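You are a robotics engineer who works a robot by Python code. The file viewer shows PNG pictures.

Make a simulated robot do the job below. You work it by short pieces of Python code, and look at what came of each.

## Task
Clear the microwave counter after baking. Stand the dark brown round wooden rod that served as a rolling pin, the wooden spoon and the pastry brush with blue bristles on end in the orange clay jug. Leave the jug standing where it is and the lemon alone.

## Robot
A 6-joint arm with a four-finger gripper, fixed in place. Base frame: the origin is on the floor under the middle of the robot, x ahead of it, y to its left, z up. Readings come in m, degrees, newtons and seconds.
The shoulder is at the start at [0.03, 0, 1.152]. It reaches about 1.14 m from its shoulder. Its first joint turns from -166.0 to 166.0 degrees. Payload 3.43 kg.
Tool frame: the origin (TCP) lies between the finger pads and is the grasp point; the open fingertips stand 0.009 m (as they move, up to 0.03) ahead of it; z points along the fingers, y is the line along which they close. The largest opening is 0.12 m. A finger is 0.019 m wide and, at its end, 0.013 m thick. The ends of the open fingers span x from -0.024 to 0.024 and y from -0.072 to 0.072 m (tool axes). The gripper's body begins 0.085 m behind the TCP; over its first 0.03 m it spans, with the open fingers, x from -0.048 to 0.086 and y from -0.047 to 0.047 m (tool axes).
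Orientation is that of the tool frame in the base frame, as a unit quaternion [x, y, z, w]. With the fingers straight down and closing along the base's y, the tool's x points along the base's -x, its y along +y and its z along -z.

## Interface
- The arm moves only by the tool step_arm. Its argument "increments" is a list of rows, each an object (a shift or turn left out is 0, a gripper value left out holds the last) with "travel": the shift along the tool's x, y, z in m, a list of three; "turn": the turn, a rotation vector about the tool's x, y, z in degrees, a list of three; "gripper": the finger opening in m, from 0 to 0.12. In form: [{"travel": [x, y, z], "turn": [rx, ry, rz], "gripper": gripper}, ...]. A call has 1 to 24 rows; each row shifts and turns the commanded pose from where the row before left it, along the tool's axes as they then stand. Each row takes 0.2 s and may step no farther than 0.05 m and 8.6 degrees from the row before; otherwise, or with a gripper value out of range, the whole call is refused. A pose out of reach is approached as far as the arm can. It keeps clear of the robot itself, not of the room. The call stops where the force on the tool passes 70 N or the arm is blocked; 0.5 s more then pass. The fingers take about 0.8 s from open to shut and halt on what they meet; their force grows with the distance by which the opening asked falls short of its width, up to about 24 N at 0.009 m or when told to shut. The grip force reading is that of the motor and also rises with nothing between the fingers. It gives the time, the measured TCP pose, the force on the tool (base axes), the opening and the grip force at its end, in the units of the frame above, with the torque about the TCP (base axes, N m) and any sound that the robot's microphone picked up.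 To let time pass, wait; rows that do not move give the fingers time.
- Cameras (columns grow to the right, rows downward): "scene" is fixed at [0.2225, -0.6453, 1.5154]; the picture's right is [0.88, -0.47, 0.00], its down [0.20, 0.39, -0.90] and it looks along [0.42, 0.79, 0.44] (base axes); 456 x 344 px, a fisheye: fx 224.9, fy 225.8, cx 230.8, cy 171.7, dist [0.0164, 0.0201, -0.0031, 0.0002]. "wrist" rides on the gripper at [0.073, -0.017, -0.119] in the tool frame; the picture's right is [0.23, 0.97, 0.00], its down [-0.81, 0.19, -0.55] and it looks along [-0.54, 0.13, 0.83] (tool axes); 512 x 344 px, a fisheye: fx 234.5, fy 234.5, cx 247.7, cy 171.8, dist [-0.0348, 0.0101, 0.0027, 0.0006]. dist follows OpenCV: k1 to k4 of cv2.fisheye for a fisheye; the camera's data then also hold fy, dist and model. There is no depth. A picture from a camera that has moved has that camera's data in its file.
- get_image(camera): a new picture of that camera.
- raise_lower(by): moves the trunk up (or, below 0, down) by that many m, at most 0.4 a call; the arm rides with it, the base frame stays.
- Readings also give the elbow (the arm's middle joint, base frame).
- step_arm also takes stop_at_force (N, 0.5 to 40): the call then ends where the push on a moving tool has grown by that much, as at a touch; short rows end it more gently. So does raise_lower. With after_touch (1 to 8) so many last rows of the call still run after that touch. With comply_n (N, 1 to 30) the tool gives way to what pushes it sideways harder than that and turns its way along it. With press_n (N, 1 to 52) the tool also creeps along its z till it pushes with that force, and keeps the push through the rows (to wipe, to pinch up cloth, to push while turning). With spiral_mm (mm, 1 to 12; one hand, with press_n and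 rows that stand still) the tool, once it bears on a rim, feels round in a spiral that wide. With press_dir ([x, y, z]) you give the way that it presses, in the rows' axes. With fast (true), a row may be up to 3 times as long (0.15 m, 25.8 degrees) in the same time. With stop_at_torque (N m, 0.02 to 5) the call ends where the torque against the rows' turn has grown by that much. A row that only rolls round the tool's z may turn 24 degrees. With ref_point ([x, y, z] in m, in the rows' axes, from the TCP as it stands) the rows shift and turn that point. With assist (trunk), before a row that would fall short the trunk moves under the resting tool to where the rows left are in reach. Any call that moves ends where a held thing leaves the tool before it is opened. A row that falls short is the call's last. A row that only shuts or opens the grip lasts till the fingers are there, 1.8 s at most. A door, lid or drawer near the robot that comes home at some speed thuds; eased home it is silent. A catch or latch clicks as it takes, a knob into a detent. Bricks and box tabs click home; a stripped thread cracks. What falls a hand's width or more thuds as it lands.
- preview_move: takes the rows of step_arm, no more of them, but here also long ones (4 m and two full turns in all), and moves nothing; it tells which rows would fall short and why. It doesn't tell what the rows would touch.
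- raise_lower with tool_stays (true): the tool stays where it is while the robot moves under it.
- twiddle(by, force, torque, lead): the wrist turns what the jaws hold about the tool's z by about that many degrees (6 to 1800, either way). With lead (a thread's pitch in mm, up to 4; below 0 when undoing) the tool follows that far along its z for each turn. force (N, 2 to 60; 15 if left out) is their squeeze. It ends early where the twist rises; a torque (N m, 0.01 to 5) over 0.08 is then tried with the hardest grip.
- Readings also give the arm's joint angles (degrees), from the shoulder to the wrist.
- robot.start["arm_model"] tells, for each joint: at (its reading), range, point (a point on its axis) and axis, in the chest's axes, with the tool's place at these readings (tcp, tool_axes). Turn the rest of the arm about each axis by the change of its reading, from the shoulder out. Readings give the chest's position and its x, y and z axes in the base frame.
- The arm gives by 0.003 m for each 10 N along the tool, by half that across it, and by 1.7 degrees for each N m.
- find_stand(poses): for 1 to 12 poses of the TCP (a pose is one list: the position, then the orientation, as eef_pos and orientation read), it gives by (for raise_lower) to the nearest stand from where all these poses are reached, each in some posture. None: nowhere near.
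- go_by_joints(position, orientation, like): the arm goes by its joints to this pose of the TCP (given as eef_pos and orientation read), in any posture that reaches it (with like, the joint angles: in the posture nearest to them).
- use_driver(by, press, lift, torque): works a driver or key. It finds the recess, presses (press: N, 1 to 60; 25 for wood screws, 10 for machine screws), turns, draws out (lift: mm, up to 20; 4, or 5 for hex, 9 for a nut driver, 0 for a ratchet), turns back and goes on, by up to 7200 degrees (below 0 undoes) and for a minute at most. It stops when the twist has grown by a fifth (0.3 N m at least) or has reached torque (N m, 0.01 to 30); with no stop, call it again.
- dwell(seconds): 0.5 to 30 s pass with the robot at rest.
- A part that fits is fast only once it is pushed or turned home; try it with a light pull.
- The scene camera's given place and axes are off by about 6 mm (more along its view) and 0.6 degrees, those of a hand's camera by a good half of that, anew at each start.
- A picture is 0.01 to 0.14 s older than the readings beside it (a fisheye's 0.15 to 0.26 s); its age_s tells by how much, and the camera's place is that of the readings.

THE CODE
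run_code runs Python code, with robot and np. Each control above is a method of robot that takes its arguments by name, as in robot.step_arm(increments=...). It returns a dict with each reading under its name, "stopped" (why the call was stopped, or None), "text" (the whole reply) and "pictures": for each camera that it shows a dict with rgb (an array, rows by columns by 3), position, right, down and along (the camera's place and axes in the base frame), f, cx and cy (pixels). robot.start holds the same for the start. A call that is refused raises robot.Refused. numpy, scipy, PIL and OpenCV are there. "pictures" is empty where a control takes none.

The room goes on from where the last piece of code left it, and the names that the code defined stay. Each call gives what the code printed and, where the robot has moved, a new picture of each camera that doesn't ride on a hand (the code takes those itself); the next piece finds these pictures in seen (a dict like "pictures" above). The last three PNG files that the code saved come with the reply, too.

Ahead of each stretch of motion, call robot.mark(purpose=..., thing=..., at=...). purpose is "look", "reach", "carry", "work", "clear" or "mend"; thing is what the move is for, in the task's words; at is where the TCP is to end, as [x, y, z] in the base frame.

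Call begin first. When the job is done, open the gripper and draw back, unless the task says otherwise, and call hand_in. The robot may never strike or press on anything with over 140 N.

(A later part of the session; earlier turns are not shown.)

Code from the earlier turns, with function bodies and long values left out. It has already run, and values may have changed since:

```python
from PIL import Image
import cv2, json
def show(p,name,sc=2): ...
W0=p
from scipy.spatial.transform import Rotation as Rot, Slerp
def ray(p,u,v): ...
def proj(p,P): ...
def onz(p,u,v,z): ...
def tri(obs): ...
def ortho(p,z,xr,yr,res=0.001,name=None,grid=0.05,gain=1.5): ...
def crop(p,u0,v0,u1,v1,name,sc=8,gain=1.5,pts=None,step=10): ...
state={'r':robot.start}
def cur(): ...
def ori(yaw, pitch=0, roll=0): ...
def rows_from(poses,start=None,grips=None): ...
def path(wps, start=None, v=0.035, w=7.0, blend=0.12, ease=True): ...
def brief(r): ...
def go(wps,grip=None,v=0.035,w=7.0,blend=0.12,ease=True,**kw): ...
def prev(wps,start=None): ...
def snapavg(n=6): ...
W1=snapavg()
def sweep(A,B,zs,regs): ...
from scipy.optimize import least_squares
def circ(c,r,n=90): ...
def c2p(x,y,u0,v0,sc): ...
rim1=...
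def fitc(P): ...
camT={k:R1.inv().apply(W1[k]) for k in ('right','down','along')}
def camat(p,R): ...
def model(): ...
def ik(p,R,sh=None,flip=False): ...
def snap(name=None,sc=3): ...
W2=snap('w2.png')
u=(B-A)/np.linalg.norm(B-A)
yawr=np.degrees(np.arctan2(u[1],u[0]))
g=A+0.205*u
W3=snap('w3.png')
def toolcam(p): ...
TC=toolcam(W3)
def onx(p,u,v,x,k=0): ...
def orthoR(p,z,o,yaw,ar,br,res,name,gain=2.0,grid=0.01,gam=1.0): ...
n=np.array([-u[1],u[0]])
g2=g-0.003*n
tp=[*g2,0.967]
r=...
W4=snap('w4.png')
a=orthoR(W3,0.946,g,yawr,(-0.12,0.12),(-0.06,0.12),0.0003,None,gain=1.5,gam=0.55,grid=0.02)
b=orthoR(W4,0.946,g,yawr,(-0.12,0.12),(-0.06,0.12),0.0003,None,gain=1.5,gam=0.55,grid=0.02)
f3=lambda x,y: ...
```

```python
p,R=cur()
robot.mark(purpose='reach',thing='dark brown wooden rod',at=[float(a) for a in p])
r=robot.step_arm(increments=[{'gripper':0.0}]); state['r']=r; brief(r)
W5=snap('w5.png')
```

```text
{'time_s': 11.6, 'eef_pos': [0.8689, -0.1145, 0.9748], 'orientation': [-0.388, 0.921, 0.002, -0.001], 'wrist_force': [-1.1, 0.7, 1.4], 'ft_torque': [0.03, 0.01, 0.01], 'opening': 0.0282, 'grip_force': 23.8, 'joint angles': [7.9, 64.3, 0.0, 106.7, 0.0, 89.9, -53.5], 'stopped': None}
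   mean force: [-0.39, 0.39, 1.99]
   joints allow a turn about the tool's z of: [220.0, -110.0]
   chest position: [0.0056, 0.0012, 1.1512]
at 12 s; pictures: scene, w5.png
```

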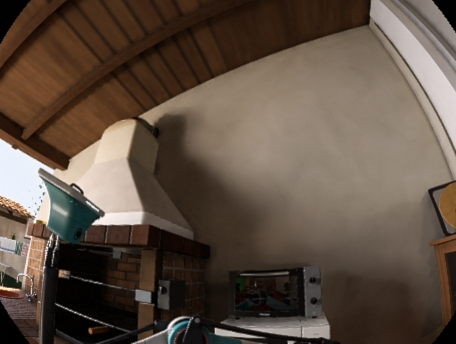

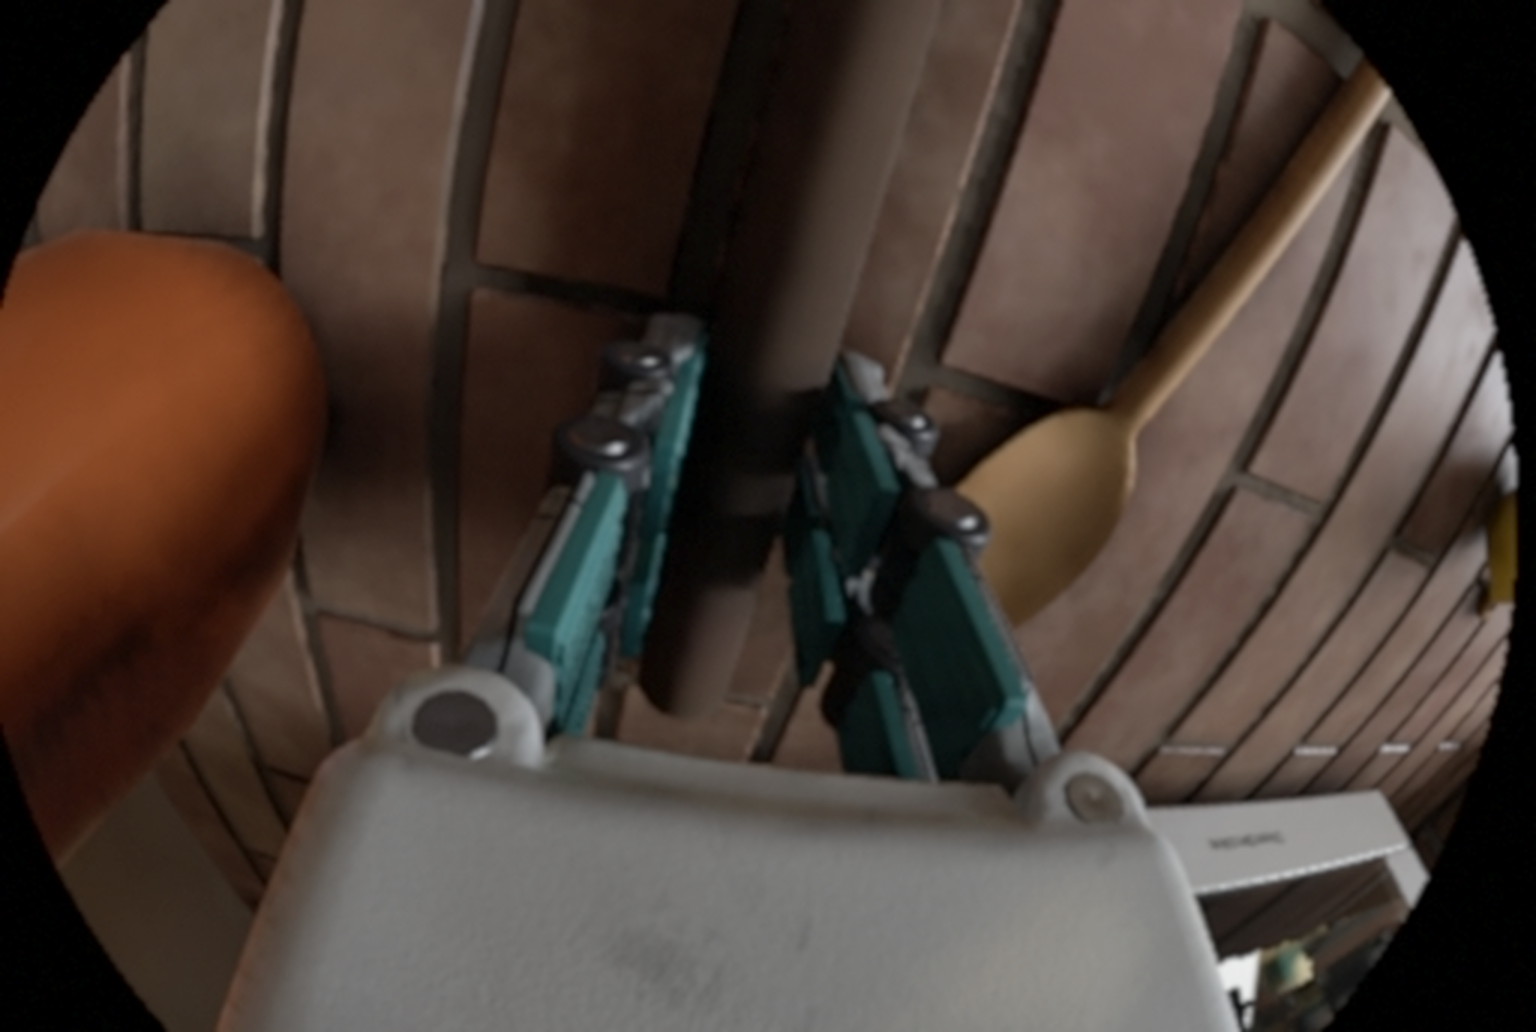

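```python
def corr(p,x):
    M=np.stack([p['right'],p['down'],p['along']],1); U,_,Vt=np.linalg.svd(M); M=U@Vt
    M2=M@Rot.from_rotvec(x[3:6]).as_matrix(); q=dict(p)
    q.update(position=p['position']+M@x[:3],right=M2[:,0],down=M2[:,1],along=M2[:,2]); return q
def brickmask(im):
    f=im.astype(float)+1; rg=f[...,0]/f[...,1]; rb=f[...,0]/f[...,2]
    return (rg>1.02)&(rg<1.75)&(rb>1.1)&(rb<2.2)&(f.sum(-1)>30)
def matches(Pa,Pb,z=0.936):
    out=[]; h=0.03; m=0.012
    for x in np.arange(0.25,1.0,0.03):
        for y in np.arange(-0.42,0.35,0.03):
            dd=(x+y)*0.7071
            if dd<0.37 or dd>0.63: continue
            ua,ub=proj(Pa,[x,y,z]),proj(Pb,[x,y,z])
            if not all(10<w[0]<500 and 10<w[1]<270 for w in (ua,ub)): continue
            a=ortho(Pa,z,(x-h,x+h),(y-h,y+h),grid=0,gain=1); b=ortho(Pb,z,(x-h-m,x+h+m),(y-h-m,y+h+m),grid=0,gain=1)
            if brickmask(a).mean()<0.97 or brickmask(b).mean()<0.93: continue
            fa=np.log(a.astype(np.float32).mean(-1)+5); fb=np.log(b.astype(np.float32).mean(-1)+5)
            fa=cv2.GaussianBlur(fa,(0,0),1.5);fb=cv2.GaussianBlur(fb,(0,0),1.5)
            c=cv2.matchTemplate(fb,fa,cv2.TM_CCOEFF_NORMED); i,j=np.unravel_index(c.argmax(),c.shape)
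            if c.max()<0.85 or min(i,j)<2 or i>c.shape[0]-3 or j>c.shape[1]-3: continue
            H=np.array([[c[i+1,j]+c[i-1,j]-2*c[i,j],(c[i+1,j+1]+c[i-1,j-1]-c[i+1,j-1]-c[i-1,j+1])/4],[0,c[i,j+1]+c[i,j-1]-2*c[i,j]]]);H[1,0]=H[0,1]
            if np.linalg.eigvalsh(-H).min()<0.003: continue
            d=-np.linalg.solve(H,[(c[i+1,j]-c[i-1,j])/2,(c[i,j+1]-c[i,j-1])/2])
            out.append((ua,proj(Pb,[x-(i+d[0]-12)*0.001,y-(j+d[1]-12)*0.001,z])))
    return out
Ws=[W0,W1,W2,W3,W4]; MS=[]
for i in range(5):
    for j in range(i+1,5):
        m=matches(Ws[i],Ws[j]); print(i,j,len(m),end='; '); MS+=[(i,j,a,b) for a,b in m]
tips=[([0.024,-0.0597,0.009],f3(485,315)),([0.024,0.0597,0.009],f3(1034,436)),([0.024,-0.024,0.029],f3(668,315)),([0.024,0.024,0.029],f3(874,362))]
def res(x):
    C=[corr(w,x) for w in Ws]; r=[]
    for i,j,a,b in MS: r+=list((proj(C[i],onz(C[j],*b,x[6]))-a)/0.4)
    T=corr(TC,x)
    for P,uv in tips: r+=list((proj(T,P)-uv)/1.0)
    return np.array(r+list(x[:3]/0.004)+list(x[3:6]/0.007))
f=least_squares(res,[0,0,0,0,0,0,0.94],loss='soft_l1',x_scale=0.003); cal=f.x
print('\n',np.round(cal,4),np.std(f.fun),np.std(res(np.array([0,0,0,0,0,0,0.934]))),np.round(f.fun[-14:],1),np.round(np.sqrt(np.diag(np.linalg.inv(f.jac.T@f.jac))),4))
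rim2=[c2p(x,y,110,70,6) for x,y in [(185,817),(245,806),(310,815),(400,838),(470,873),(520,915),(538,950),(532,982),(500,1005),(450,1016)]]
rim3=[c2p(x,y,0,50,4) for x,y in [(3,708),(45,772),(85,838),(113,895),(100,910),(70,895)]]
def rimres(a,x):
    r=[]
    for W,pts in ((W1,rim1),(W2,rim2),(W3,rim3)):
        c=proj(corr(W,x),circ(a[:3],a[3],1500))
        r+=[np.min(np.linalg.norm(c-np.array(q),axis=1)) for q in pts]
    return np.array(r)
for x in (np.zeros(7),cal):
    fr=least_squares(rimres,[0.997,-0.212,1.11,0.054],args=(x,),diff_step=1e-4); print(np.round(fr.x,4),np.round(fr.fun,1))
print('rod near',onz(corr(W2,cal),*f3(768,77),0.958),onz(corr(W1,cal),232.7,94.7,0.958),tri([(corr(W0,cal),231.5,205.3),(corr(W1,cal),232.7,94.7),(corr(W2,cal),*f3(768,77))]))
```

```text
0 1 20; 0 2 0; 0 3 2; 0 4 0; 1 2 12; 1 3 2; 1 4 1; 2 3 9; 2 4 7; 3 4 13; 
 [-7.000e-04  1.800e-03 -3.900e-03  1.200e-03 -1.300e-03 -3.000e-04
  9.404e-01] 1.7404784427408928 2.520875169997236 [ 0.8  0.3 -1.2 -0.  -0.5  0.4 -1.4  0.1 -0.2  0.5 -1.   0.2 -0.2 -0. ] [0.0006 0.0005 0.0013 0.0014 0.0016 0.0013 0.0011]
[ 0.9948 -0.2136  1.1104  0.0522] [0.2 0.8 0.7 0.6 0.5 0.6 0.8 0.1 0.1 0.3 0.4 0.2 0.4 0.9 0.3 0.  0.5 1.
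 1.2 0.9 0.8 0.6 0.2 1.1 0.7 0.6 2.2]
[ 0.9927 -0.2157  1.1151  0.0525] [0.2 0.6 0.5 0.3 0.1 0.1 0.5 0.2 0.2 0.6 0.6 0.3 0.4 0.9 0.3 0.1 0.5 0.7
 0.8 0.5 0.4 0.4 0.3 1.  0.1 0.  1.9]
rod near [ 0.72154735 -0.26209232  0.958     ] [ 0.72256724 -0.26207063  0.958     ] (array([ 0.72221636, -0.26237831,  0.95590379]), [array([0.3, 0.4]), array([ 0.1, -0.6]), array([-0.4, -0. ])])
at 12 s; pictures: none, as the robot has not moved
```

```python
J=np.array([0.993,-0.2155]); ZC=0.942; ZR=1.116
C2=corr(W2,cal); f_=W2['rgb'].astype(float)+1; om=(f_[...,0]/f_[...,2]>2.8)&(f_[...,0]>30)
for z in np.arange(0.95,1.11,0.012):
    best=0
    for rr in np.arange(0.03,0.08,0.0005):
        uv=proj(C2,circ([*J,z],rr,72)[16:28])
        if om[np.round(uv[:,1]).astype(int),np.round(uv[:,0]).astype(int)].all(): best=rr
    print(round(z,3),round(best,4),end=' | ')
print()
print('knob',tri([(corr(W1,cal),257.5,195),(C2,289.5,210.5)]))
def dirv(a): return np.array([np.cos(np.radians(a)),np.sin(np.radians(a))])
tipR=np.array([0.208,0,0.018]); topR=np.array([-0.092,0,0.018])
def bytip(P,R,tip): return (np.array(P)-R.apply(tip),R)
p,R=cur()
wps=[([*(p[:2]-0.022*u),1.04],ori(45,1)),([0.85,-0.185,1.26],ori(33,35)),([0.925,-0.22,1.365],ori(18,74)),bytip([*J,1.15],ori(12,89),tipR)]
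ps=path(wps,v=0.03,w=6.0)
for q,Q in ps: print(np.round(q,3),np.round(q+Q.apply(tipR),3),np.round(q+Q.apply(topR),3),ik(q,Q))
print(len(ps),robot.preview_move(increments=rows_from(ps))['text'])
```

```text
0.95 0.0455 | 0.962 0.05 | 0.974 0.0555 | 0.986 0.057 | 0.998 0.0585 | 1.01 0.0585 | 1.022 0.057 | 1.034 0.056 | 1.046 0.0575 | 1.058 0.0515 | 1.07 0.0465 | 1.082 0.0465 | 1.094 0 | 1.106 0.0555 | 
knob (array([ 0.9094055 , -0.02735656,  1.0460584 ]), [array([ 0. , -0.2]), array([0. , 0.3])])
[ 0.866 -0.118  0.989] [ 0.72  -0.266  0.97 ] [ 0.93  -0.052  0.971] [  8.  63. 139.   0.  73. -54. 844.]
[ 0.859 -0.125  1.016] [ 0.713 -0.272  0.995] [ 0.924 -0.059  1.   ] [  9.  60. 138.   1.  74. -54. 840.]
[ 0.855 -0.131  1.044] [ 0.707 -0.276  1.017] [ 0.921 -0.066  1.03 ] [ 10.  57. 136.   2.  74. -55. 836.]
[ 0.853 -0.138  1.073] [ 0.704 -0.279  1.033] [ 0.921 -0.074  1.064] [ 11.  54. 134.   5.  73. -56. 830.]
[ 0.853 -0.145  1.101] [ 0.703 -0.28   1.046] [ 0.923 -0.083  1.1  ] [ 13.  51. 133.   8.  71. -57. 824.]
[ 0.852 -0.152  1.129] [ 0.703 -0.28   1.059] [ 0.924 -0.092  1.135] [ 14.  49. 131.  12.  70. -58. 820.]
[ 0.852 -0.159  1.158] [ 0.703 -0.279  1.072] [ 0.924 -0.101  1.171] [ 15.  46. 130.  16.  69. -59. 816.]
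[ 0.851 -0.167  1.186] [ 0.706 -0.278  1.086] [ 0.924 -0.111  1.206] [ 17.  44. 129.  20.  68. -59. 813.]
[ 0.851 -0.174  1.214] [ 0.709 -0.276  1.101] [ 0.924 -0.121  1.242] [ 18.  42. 128.  24.  67. -60. 810.]
[ 0.851 -0.181  1.242] [ 0.714 -0.274  1.115] [ 0.924 -0.132  1.276] [ 20.  40. 128.  28.  66. -61. 808.]
[ 0.856 -0.187  1.264] [ 0.725 -0.27   1.124] [ 0.927 -0.142  1.305] [ 21.  39. 127.  32.  63. -63. 805.]
[ 0.865 -0.192  1.28 ] [ 0.744 -0.264  1.126] [ 0.933 -0.151  1.329] [ 22.  38. 126.  37.  60. -64. 801.]
[ 0.875 -0.197  1.295] [ 0.766 -0.259  1.128] [ 0.941 -0.161  1.352] [ 22.  37. 124.  43.  56. -67. 796.]
[ 0.886 -0.202  1.31 ] [ 0.789 -0.253  1.132] [ 0.947 -0.17   1.373] [ 23.  37. 123.  49.  52. -70. 792.]
[ 0.896 -0.207  1.325] [ 0.814 -0.247  1.137] [ 0.953 -0.18   1.394] [ 23.  37. 122.  55.  49. -73. 788.]
[ 0.907 -0.211  1.339] [ 0.84  -0.241  1.144] [ 0.958 -0.19   1.415] [ 24.  36. 121.  63.  46. -78. 785.]
[ 0.918 -0.216  1.353] [ 0.867 -0.236  1.151] [ 0.963 -0.199  1.433] [ 24.  37. 121.  71.  43. -83. 783.]
[ 0.932 -0.219  1.361] [ 0.899 -0.23   1.155] [ 0.97  -0.206  1.446] [ 23.  37. 120.  80.  40. -89. 781.]
[ 0.95  -0.219  1.362] [ 0.935 -0.224  1.153] [ 0.981 -0.21   1.45 ] [ 23.  39. 120.  91.  37. -99. 781.]
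[ 0.969 -0.219  1.359] [ 0.974 -0.218  1.151] [ 0.992 -0.213  1.45 ] [  21.   41.  121.  104.   36. -109.  784.]
[ 0.979 -0.218  1.358] [ 0.993 -0.215  1.15 ] [ 0.998 -0.214  1.45 ] [  21.   43.  122.  110.   35. -115.  786.]
21 every row is in reach
at 12 s; pictures: scene
```

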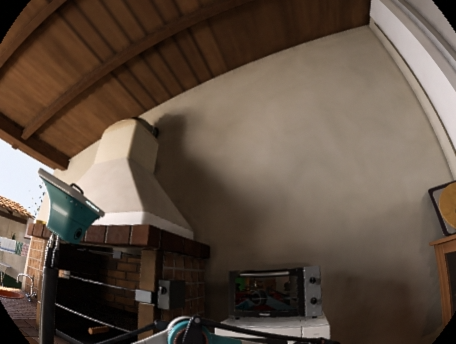

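```python
wps=[([*(p[:2]-0.026*u),1.04],ori(45,1)),([0.85,-0.185,1.26],ori(33,35)),([0.93,-0.22,1.375],ori(18,74)),bytip([*J,1.152],ori(12,88),tipR)]
robot.mark(purpose='carry',thing='dark brown wooden rod',at=[1.01,-0.212,1.16])
r=go(wps,v=0.03,w=6.0)
W6=snap('w6.png')
S6=robot.get_image(camera='scene')['pictures']['scene']
p,R=cur(); line=np.linspace(p+R.apply(tipR),p+R.apply(topR),12)
crop(S6,320,260,420,344,'c1.png',sc=10,gain=1.3,pts=proj(S6,line))
e=np.vstack([np.linspace(tipR,topR,30)+[0,s,0] for s in(-0.0145,0.0145)])
crop(W6,150,0,380,270,'c2.png',sc=4,gain=1.8,pts=proj(corr(TC,cal),e))
```

```text
{'time_s': 17.0, 'eef_pos': [0.9788, -0.2175, 1.3606], 'orientation': [-0.076, 0.714, 0.071, 0.692], 'wrist_force': [0.4, -0.1, -0.9], 'ft_torque': [0.0, 0.06, 0.0], 'opening': 0.0282, 'grip_force': 23.5, 'joint angles': [20.7, 42.5, 0.0, 103.1, 87.1, 32.7, -87.9], 'stopped': None}
   joints allow a turn about the tool's z of: [260.0, -80.0]
   chest position: [0.0038, -0.0002, 1.152]
at 17 s; pictures: scene, w6.png, c1.png, c2.png
```

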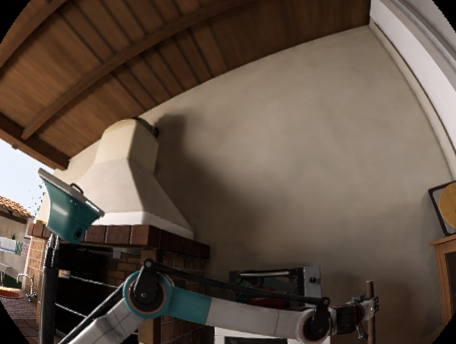

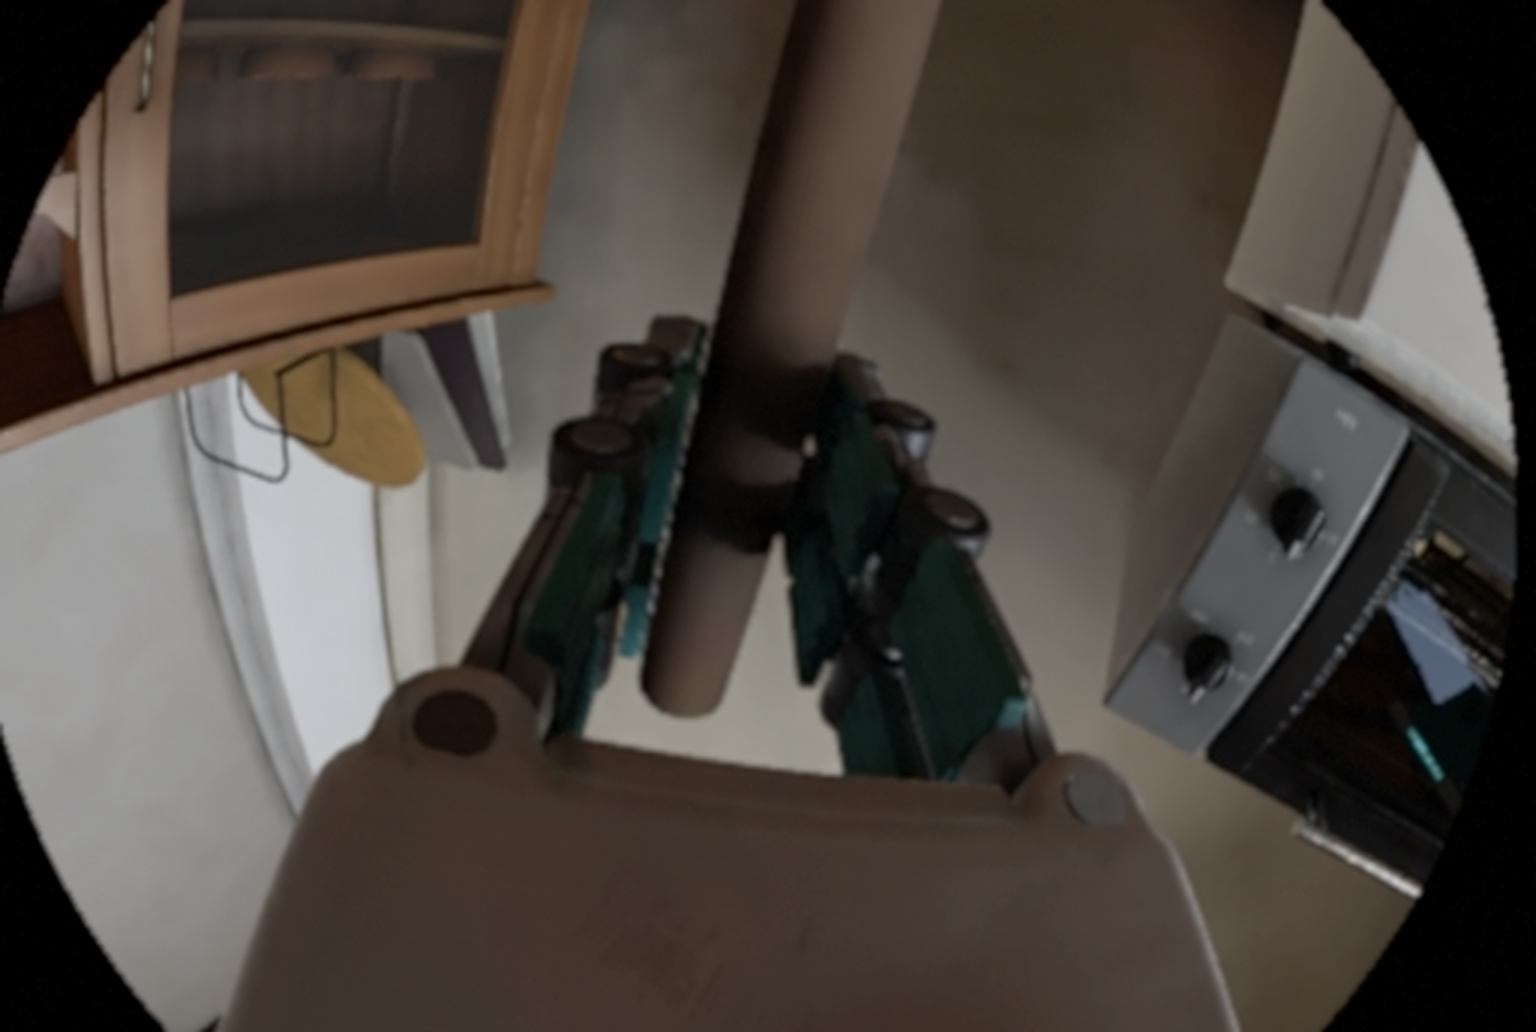

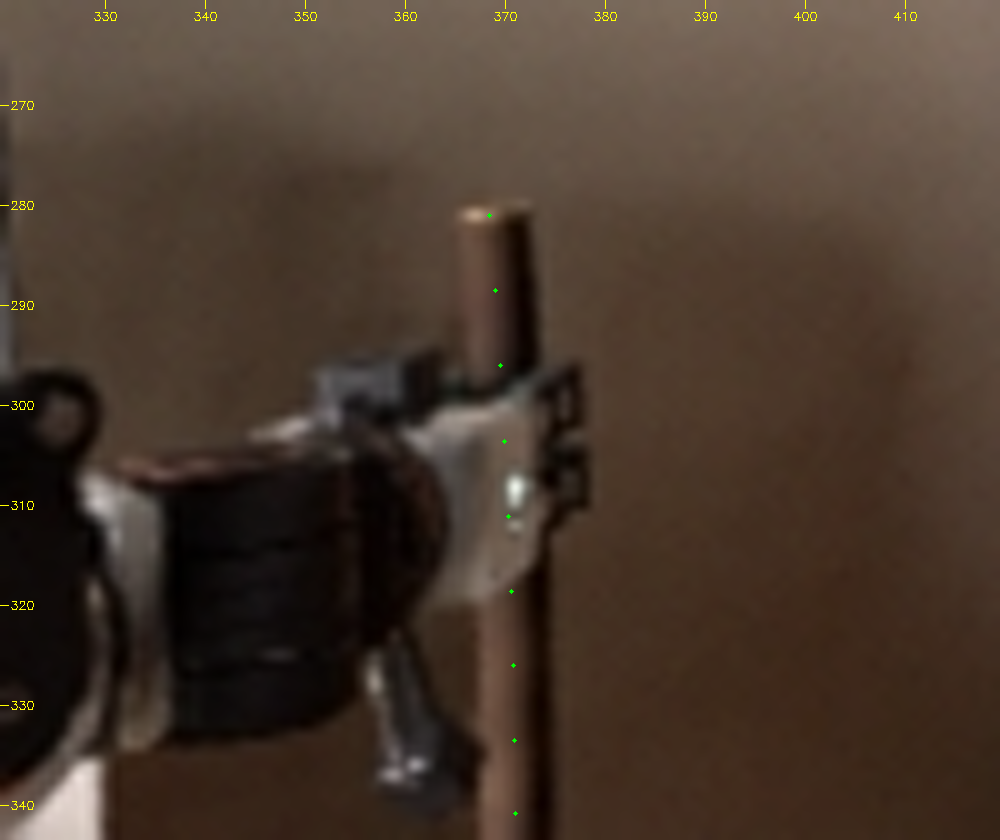

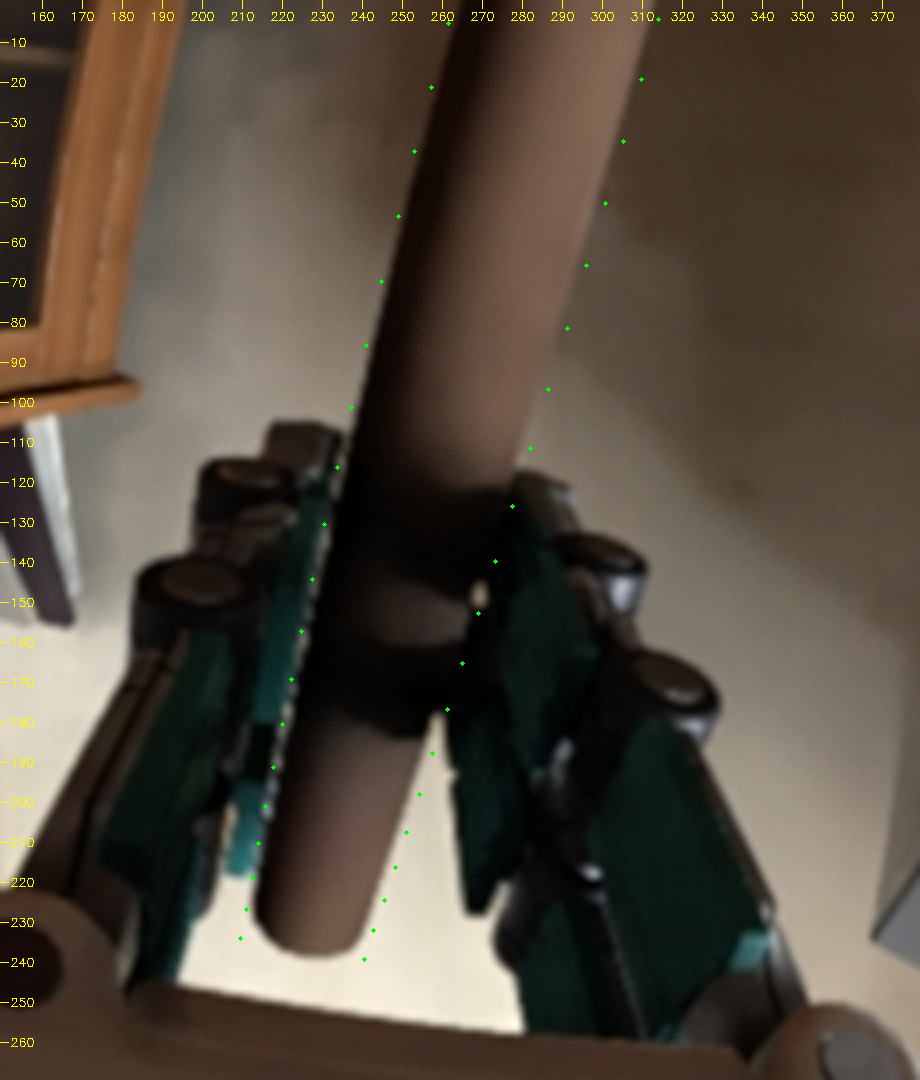

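```python
d=dirv(12)
fin=bytip([*(J-0.004*d),0.944],ori(12,79),tipR)
robot.mark(purpose='carry',thing='dark brown wooden rod',at=[float(a) for a in fin[0]])
r=go([bytip([*(J+0.004*d),1.08],ori(12,85),tipR),bytip([*(J-0.002*d),0.98],ori(12,79),tipR)],v=0.022)
if not r['stopped'] and np.linalg.norm(r['wrist_force'])<4:
    r=go([fin],v=0.003,ease=False,stop_at_force=4)
p,R=cur(); print('foot',p+R.apply(tipR))
W7=snap('w7.png')
crop(W7,100,0,460,200,'c1.png',sc=3,gain=1.5,pts=proj(corr(W7,cal),circ([*J,ZR],0.0525)),step=20)
```

```text
{'time_s': 19.4, 'eef_pos': [1.0143, -0.2103, 1.188], 'orientation': [-0.08, 0.767, 0.067, 0.633], 'wrist_force': [-0.3, 0.0, -0.7], 'ft_torque': [0.0, 0.02, 0.0], 'opening': 0.0282, 'grip_force': 24.2, 'joint angles': [19.2, 54.1, 0.0, 114.0, 69.9, 32.7, -72.8], 'stopped': None}
   joints allow a turn about the tool's z of: [240.0, -100.0]
   chest position: [0.0043, -0.0003, 1.152]
{'time_s': 22.5, 'eef_pos': [1.01, -0.2131, 1.156], 'orientation': [-0.079, 0.767, 0.066, 0.634], 'wrist_force': [0.6, 0.8, -0.4], 'ft_torque': [-0.01, -0.02, 0.01], 'opening': 0.0275, 'grip_force': 24.2, 'joint angles': [19.4, 56.2, 0.0, 117.5, 70.0, 32.9, -73.0], 'stopped': "stopped in row 13: the force on the tool changed by as much as was asked; the commanded pose now lies on the row's line, as far along as the tool got"}
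   joints allow a turn about the tool's z of: [240.0, -100.0]
   chest position: [0.0041, -0.0002, 1.1519]
   stopped in row 13: the force on the tool changed by as much as was asked; the commanded pose now lies on the row's line, as far along as the tool got
foot [ 0.98897083 -0.21727058  0.94832627]
at 23 s; pictures: scene, w7.png, c1.png
```

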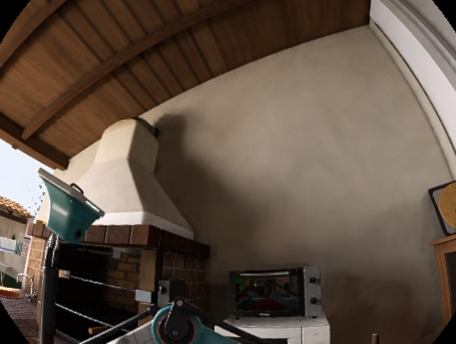

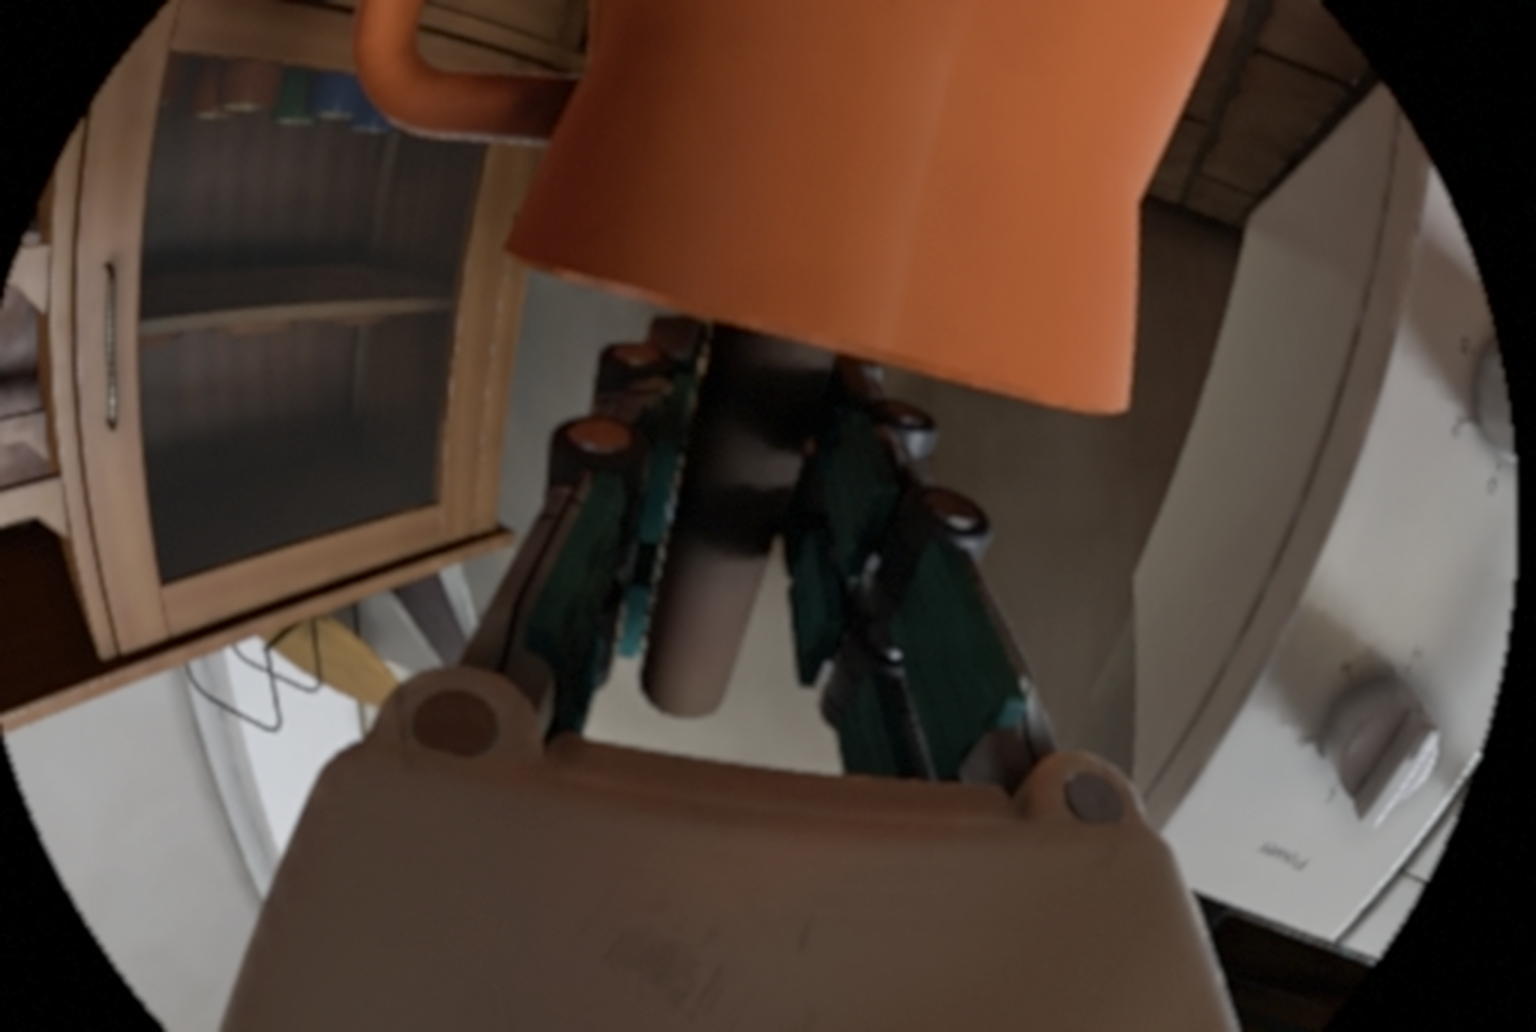

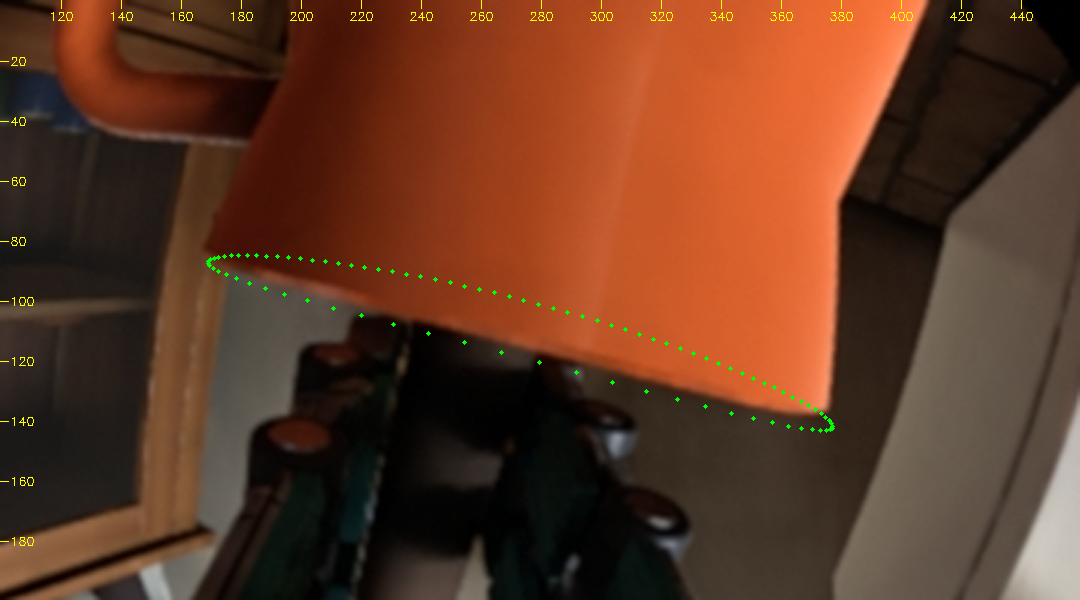

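```python
ZR=1.114
p,R=cur(); tp=[0.86,-0.2,1.17]
robot.mark(purpose='clear',thing='dark brown wooden rod',at=tp)
r=robot.step_arm(increments=[{'gripper':0.05}]); state['r']=r; brief(r)
wps=[(p+R.apply([-0.008,0,-0.06]),ori(12,74)),(tp,ori(14,32))]
for q,Q in path(wps): print(np.round(q,3),ik(q,Q))
print(proj(camat(*wps[-1]),circ([*J,ZR],0.0525,8)).round())
W8=snap('w8.png',2)
```

```text
{'time_s': 23.3, 'eef_pos': [1.0109, -0.213, 1.1561], 'orientation': [-0.079, 0.767, 0.067, 0.633], 'wrist_force': [-0.2, -0.7, -0.2], 'ft_torque': [0.03, 0.0, 0.0], 'opening': 0.05, 'grip_force': 0.0, 'joint angles': [19.4, 56.1, 0.0, 117.5, 70.0, 32.9, -72.9], 'stopped': None}
   mean force: [0.1, -0.2, 0.0]
   joints allow a turn about the tool's z of: [240.0, -100.0]
   chest position: [0.0041, -0.0003, 1.152]
[ 0.995 -0.216  1.161] [  20.   53.  120.  109.   33. -120.  780.]
[ 0.966 -0.221  1.17 ] [  21.   48.  115.  103.   33. -116.  759.]
[ 0.944 -0.221  1.174] [  21.   45.  112.   93.   31. -106.  749.]
[ 0.928 -0.218  1.174] [ 21.  43. 112.  77.  30. -92. 746.]
[ 0.913 -0.214  1.173] [ 21.  41. 112.  61.  32. -77. 748.]
[ 0.898 -0.21   1.172] [ 20.  40. 113.  46.  35. -64. 753.]
[ 0.883 -0.206  1.171] [ 19.  40. 115.  35.  40. -54. 760.]
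[ 0.868 -0.202  1.17 ] [ 19.  40. 117.  26.  46. -46. 768.]
[ 0.86 -0.2   1.17] [ 18.  40. 118.  22.  49. -43. 773.]
[[186. 175.]
 [214. 179.]
 [235. 173.]
 [235. 157.]
 [207. 140.]
 [169. 136.]
 [152. 147.]
 [161. 163.]]
at 23 s; pictures: scene, w8.png
```

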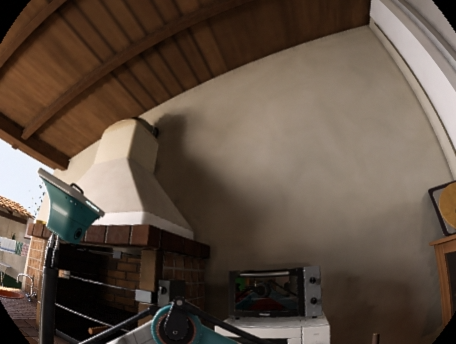

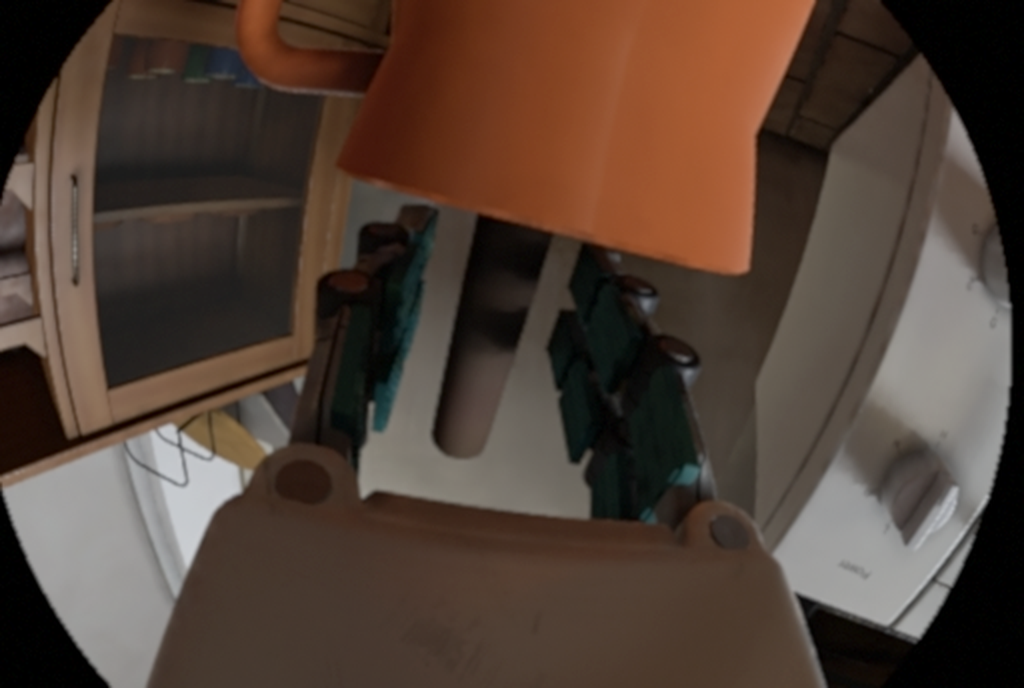

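```python
p,R=cur(); tp=[0.86,-0.2,1.195]
wps=[(p+R.apply([-0.010,0,-0.06]),ori(12,74)),(tp,ori(14,46))]
print(proj(camat(*wps[-1]),circ([*J,ZR],0.0525,8)).round().tolist())
robot.mark(purpose='clear',thing='dark brown wooden rod',at=tp)
go(wps)
W9=snap('w9.png')
C9=corr(W9,cal)
crop(W9,130,30,330,220,'c1.png',sc=5,gain=1.8,pts=proj(C9,circ([*J,ZR],0.0525,40)))
print('tip',tri([(corr(W0,cal),276.2,173.2),(corr(W1,cal),299.8,79.2),(C2,*f3(1104,30))]))
print('neck',tri([(C2,*f3(959,368)),(corr(W3,cal),*f3(1040,345)),(corr(W4,cal),*f3(1124,418)),(corr(W1,cal),275.5,142.5)]))
```

```text
[[196.0, 126.0], [224.0, 130.0], [244.0, 125.0], [244.0, 111.0], [216.0, 95.0], [179.0, 92.0], [163.0, 102.0], [172.0, 116.0]]
{'time_s': 25.2, 'eef_pos': [0.859, -0.1992, 1.1953], 'orientation': [-0.113, 0.914, 0.047, 0.386], 'wrist_force': [0.1, -0.3, 0.6], 'ft_torque': [0.02, -0.01, -0.01], 'opening': 0.05, 'grip_force': 0.1, 'joint angles': [20.2, 34.4, 0.0, 109.3, 30.1, 53.5, -44.4], 'stopped': None}
   joints allow a turn about the tool's z of: [210.0, -120.0]
   chest position: [0.0034, -0.0001, 1.1519]
tip (array([ 0.58980725, -0.16510181,  0.94364373]), [array([0.1, 0.2]), array([ 0.3, -0.1]), array([-0.6, -0.4])])
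neck (array([ 0.78222184, -0.07061469,  0.94636102]), [array([-0.2,  0.2]), array([2. , 0.6]), array([-1.6, -0.4]), array([-0.1, -0.1])])
at 25 s; pictures: scene, w9.png, c1.png
```

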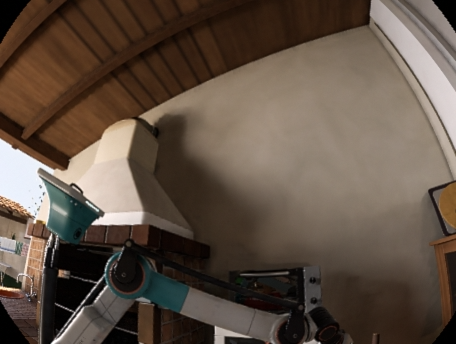

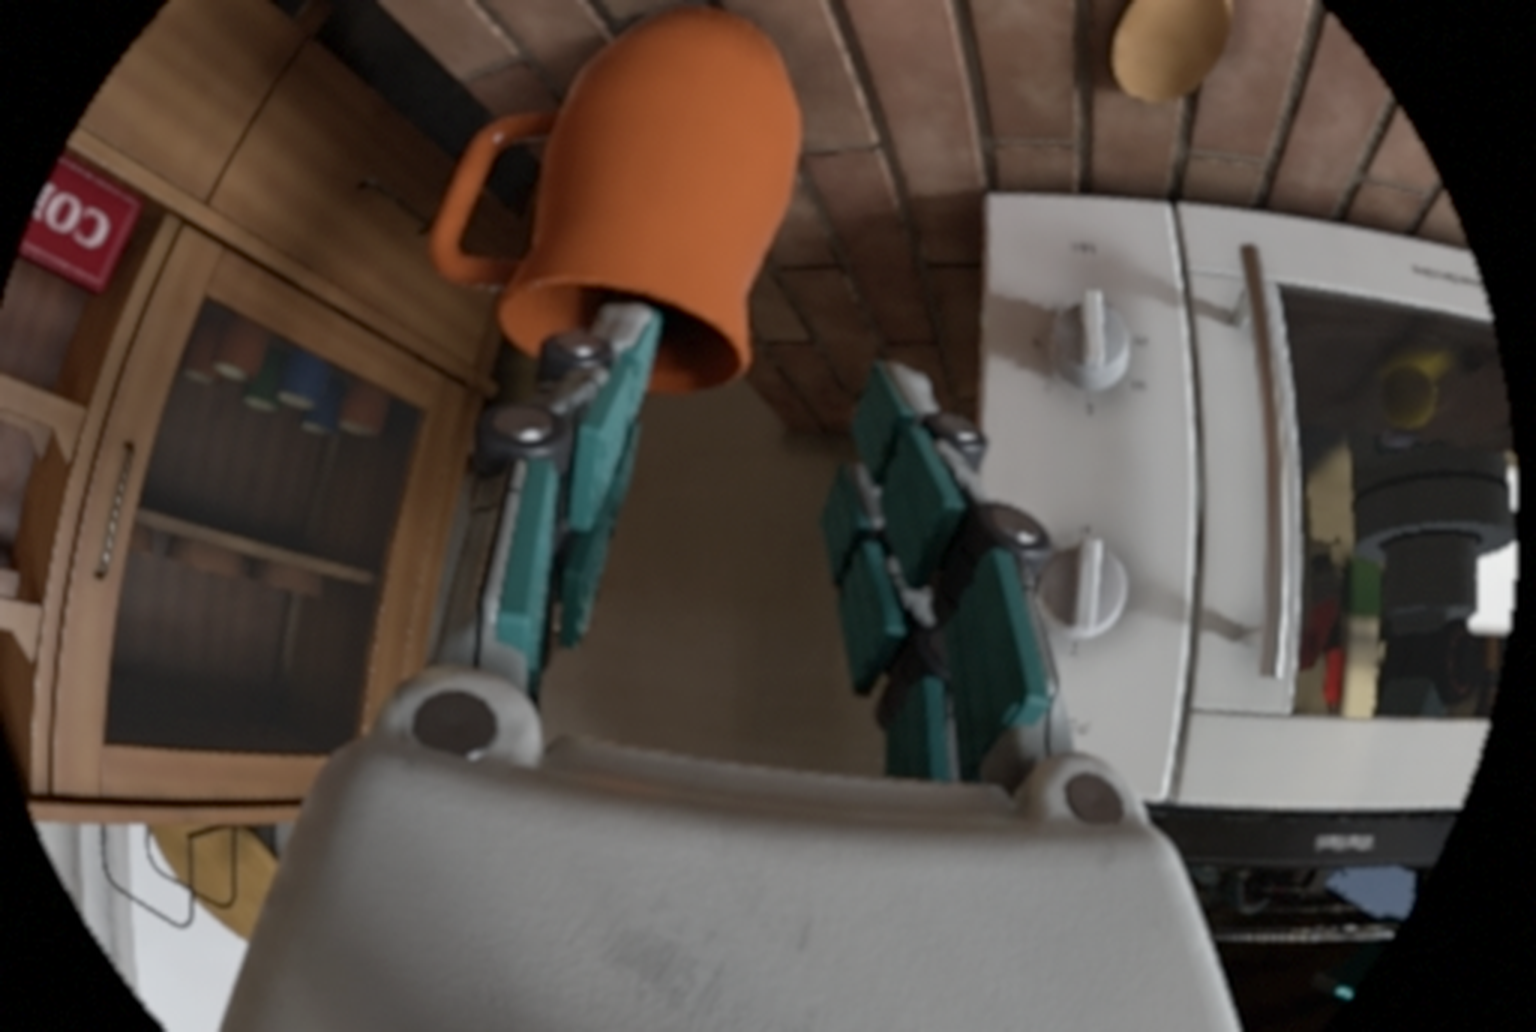

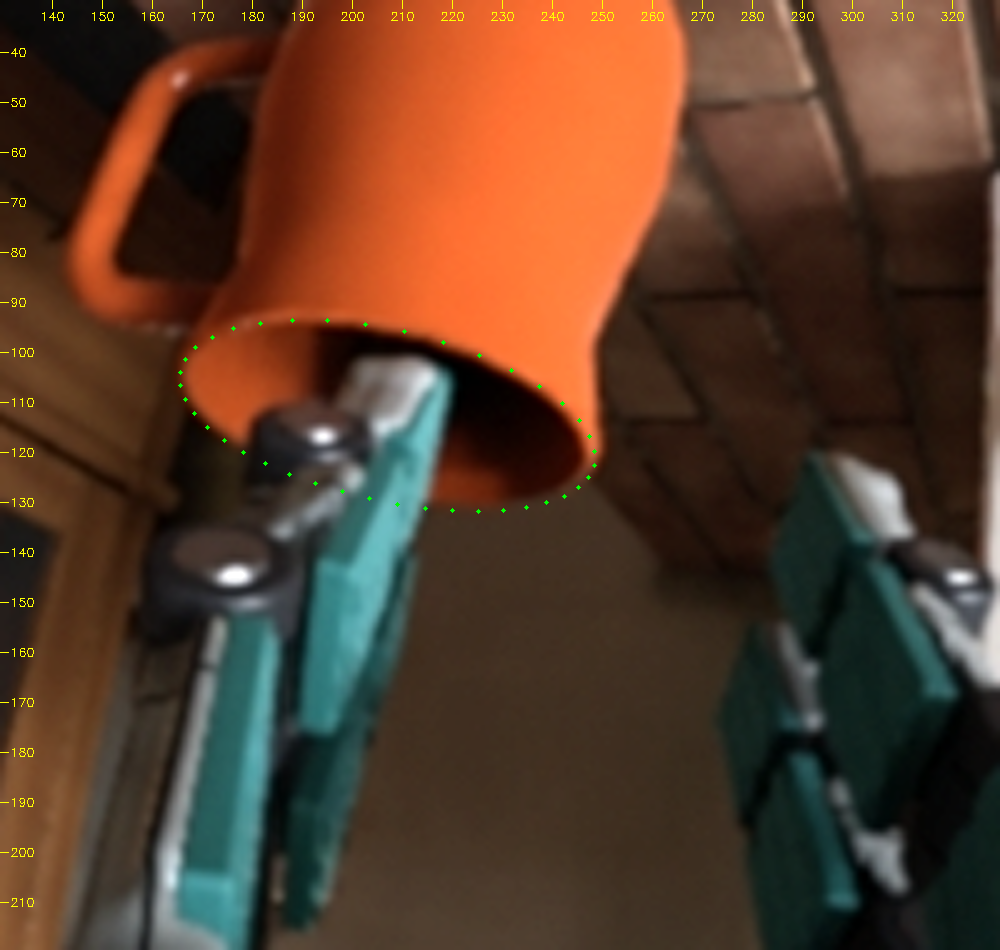

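```python
As=np.array([0.5895,-0.1655]);Bs=np.array([0.781,-0.072]); us=(Bs-As)/np.linalg.norm(Bs-As); yaws=np.degrees(np.arctan2(us[1],us[0])); gs=As+0.187*us; print(yaws,gs)
robot.mark(purpose='reach',thing='wooden spoon',at=[*gs,0.974])
go([([gs[0]+0.012,gs[1]-0.014,1.07],ori(yaws-1,4)),([*gs,1.01],ori(yaws,0))],grip=0.034)
W10=snap('w10.png'); C10=corr(W10,cal)
ims=[orthoR(c,0.95,gs,yaws,(-0.20,0.13),(-0.05,0.05),0.0003,None,gain=1.2,gam=0.7,grid=0.02) for c in (C10,C2,corr(W3,cal),corr(W5,cal))]
Image.fromarray(np.hstack(ims)).save('o.png')
```

```text
26.023973856611573 [ 0.75754017 -0.08345428]
{'time_s': 27.9, 'eef_pos': [0.7602, -0.0836, 1.0087], 'orientation': [-0.225, 0.974, -0.002, 0.001], 'wrist_force': [0.7, 0.0, 0.4], 'ft_torque': [0.01, 0.0, 0.02], 'opening': 0.0342, 'grip_force': 0.0, 'joint angles': [6.5, 45.1, 0.0, 119.6, -0.2, 89.6, -32.5], 'stopped': None}
   joints allow a turn about the tool's z of: [200.0, -140.0]
   chest position: [0.0037, 0.0006, 1.1508]
at 28 s; pictures: scene, w10.png, o.png
```

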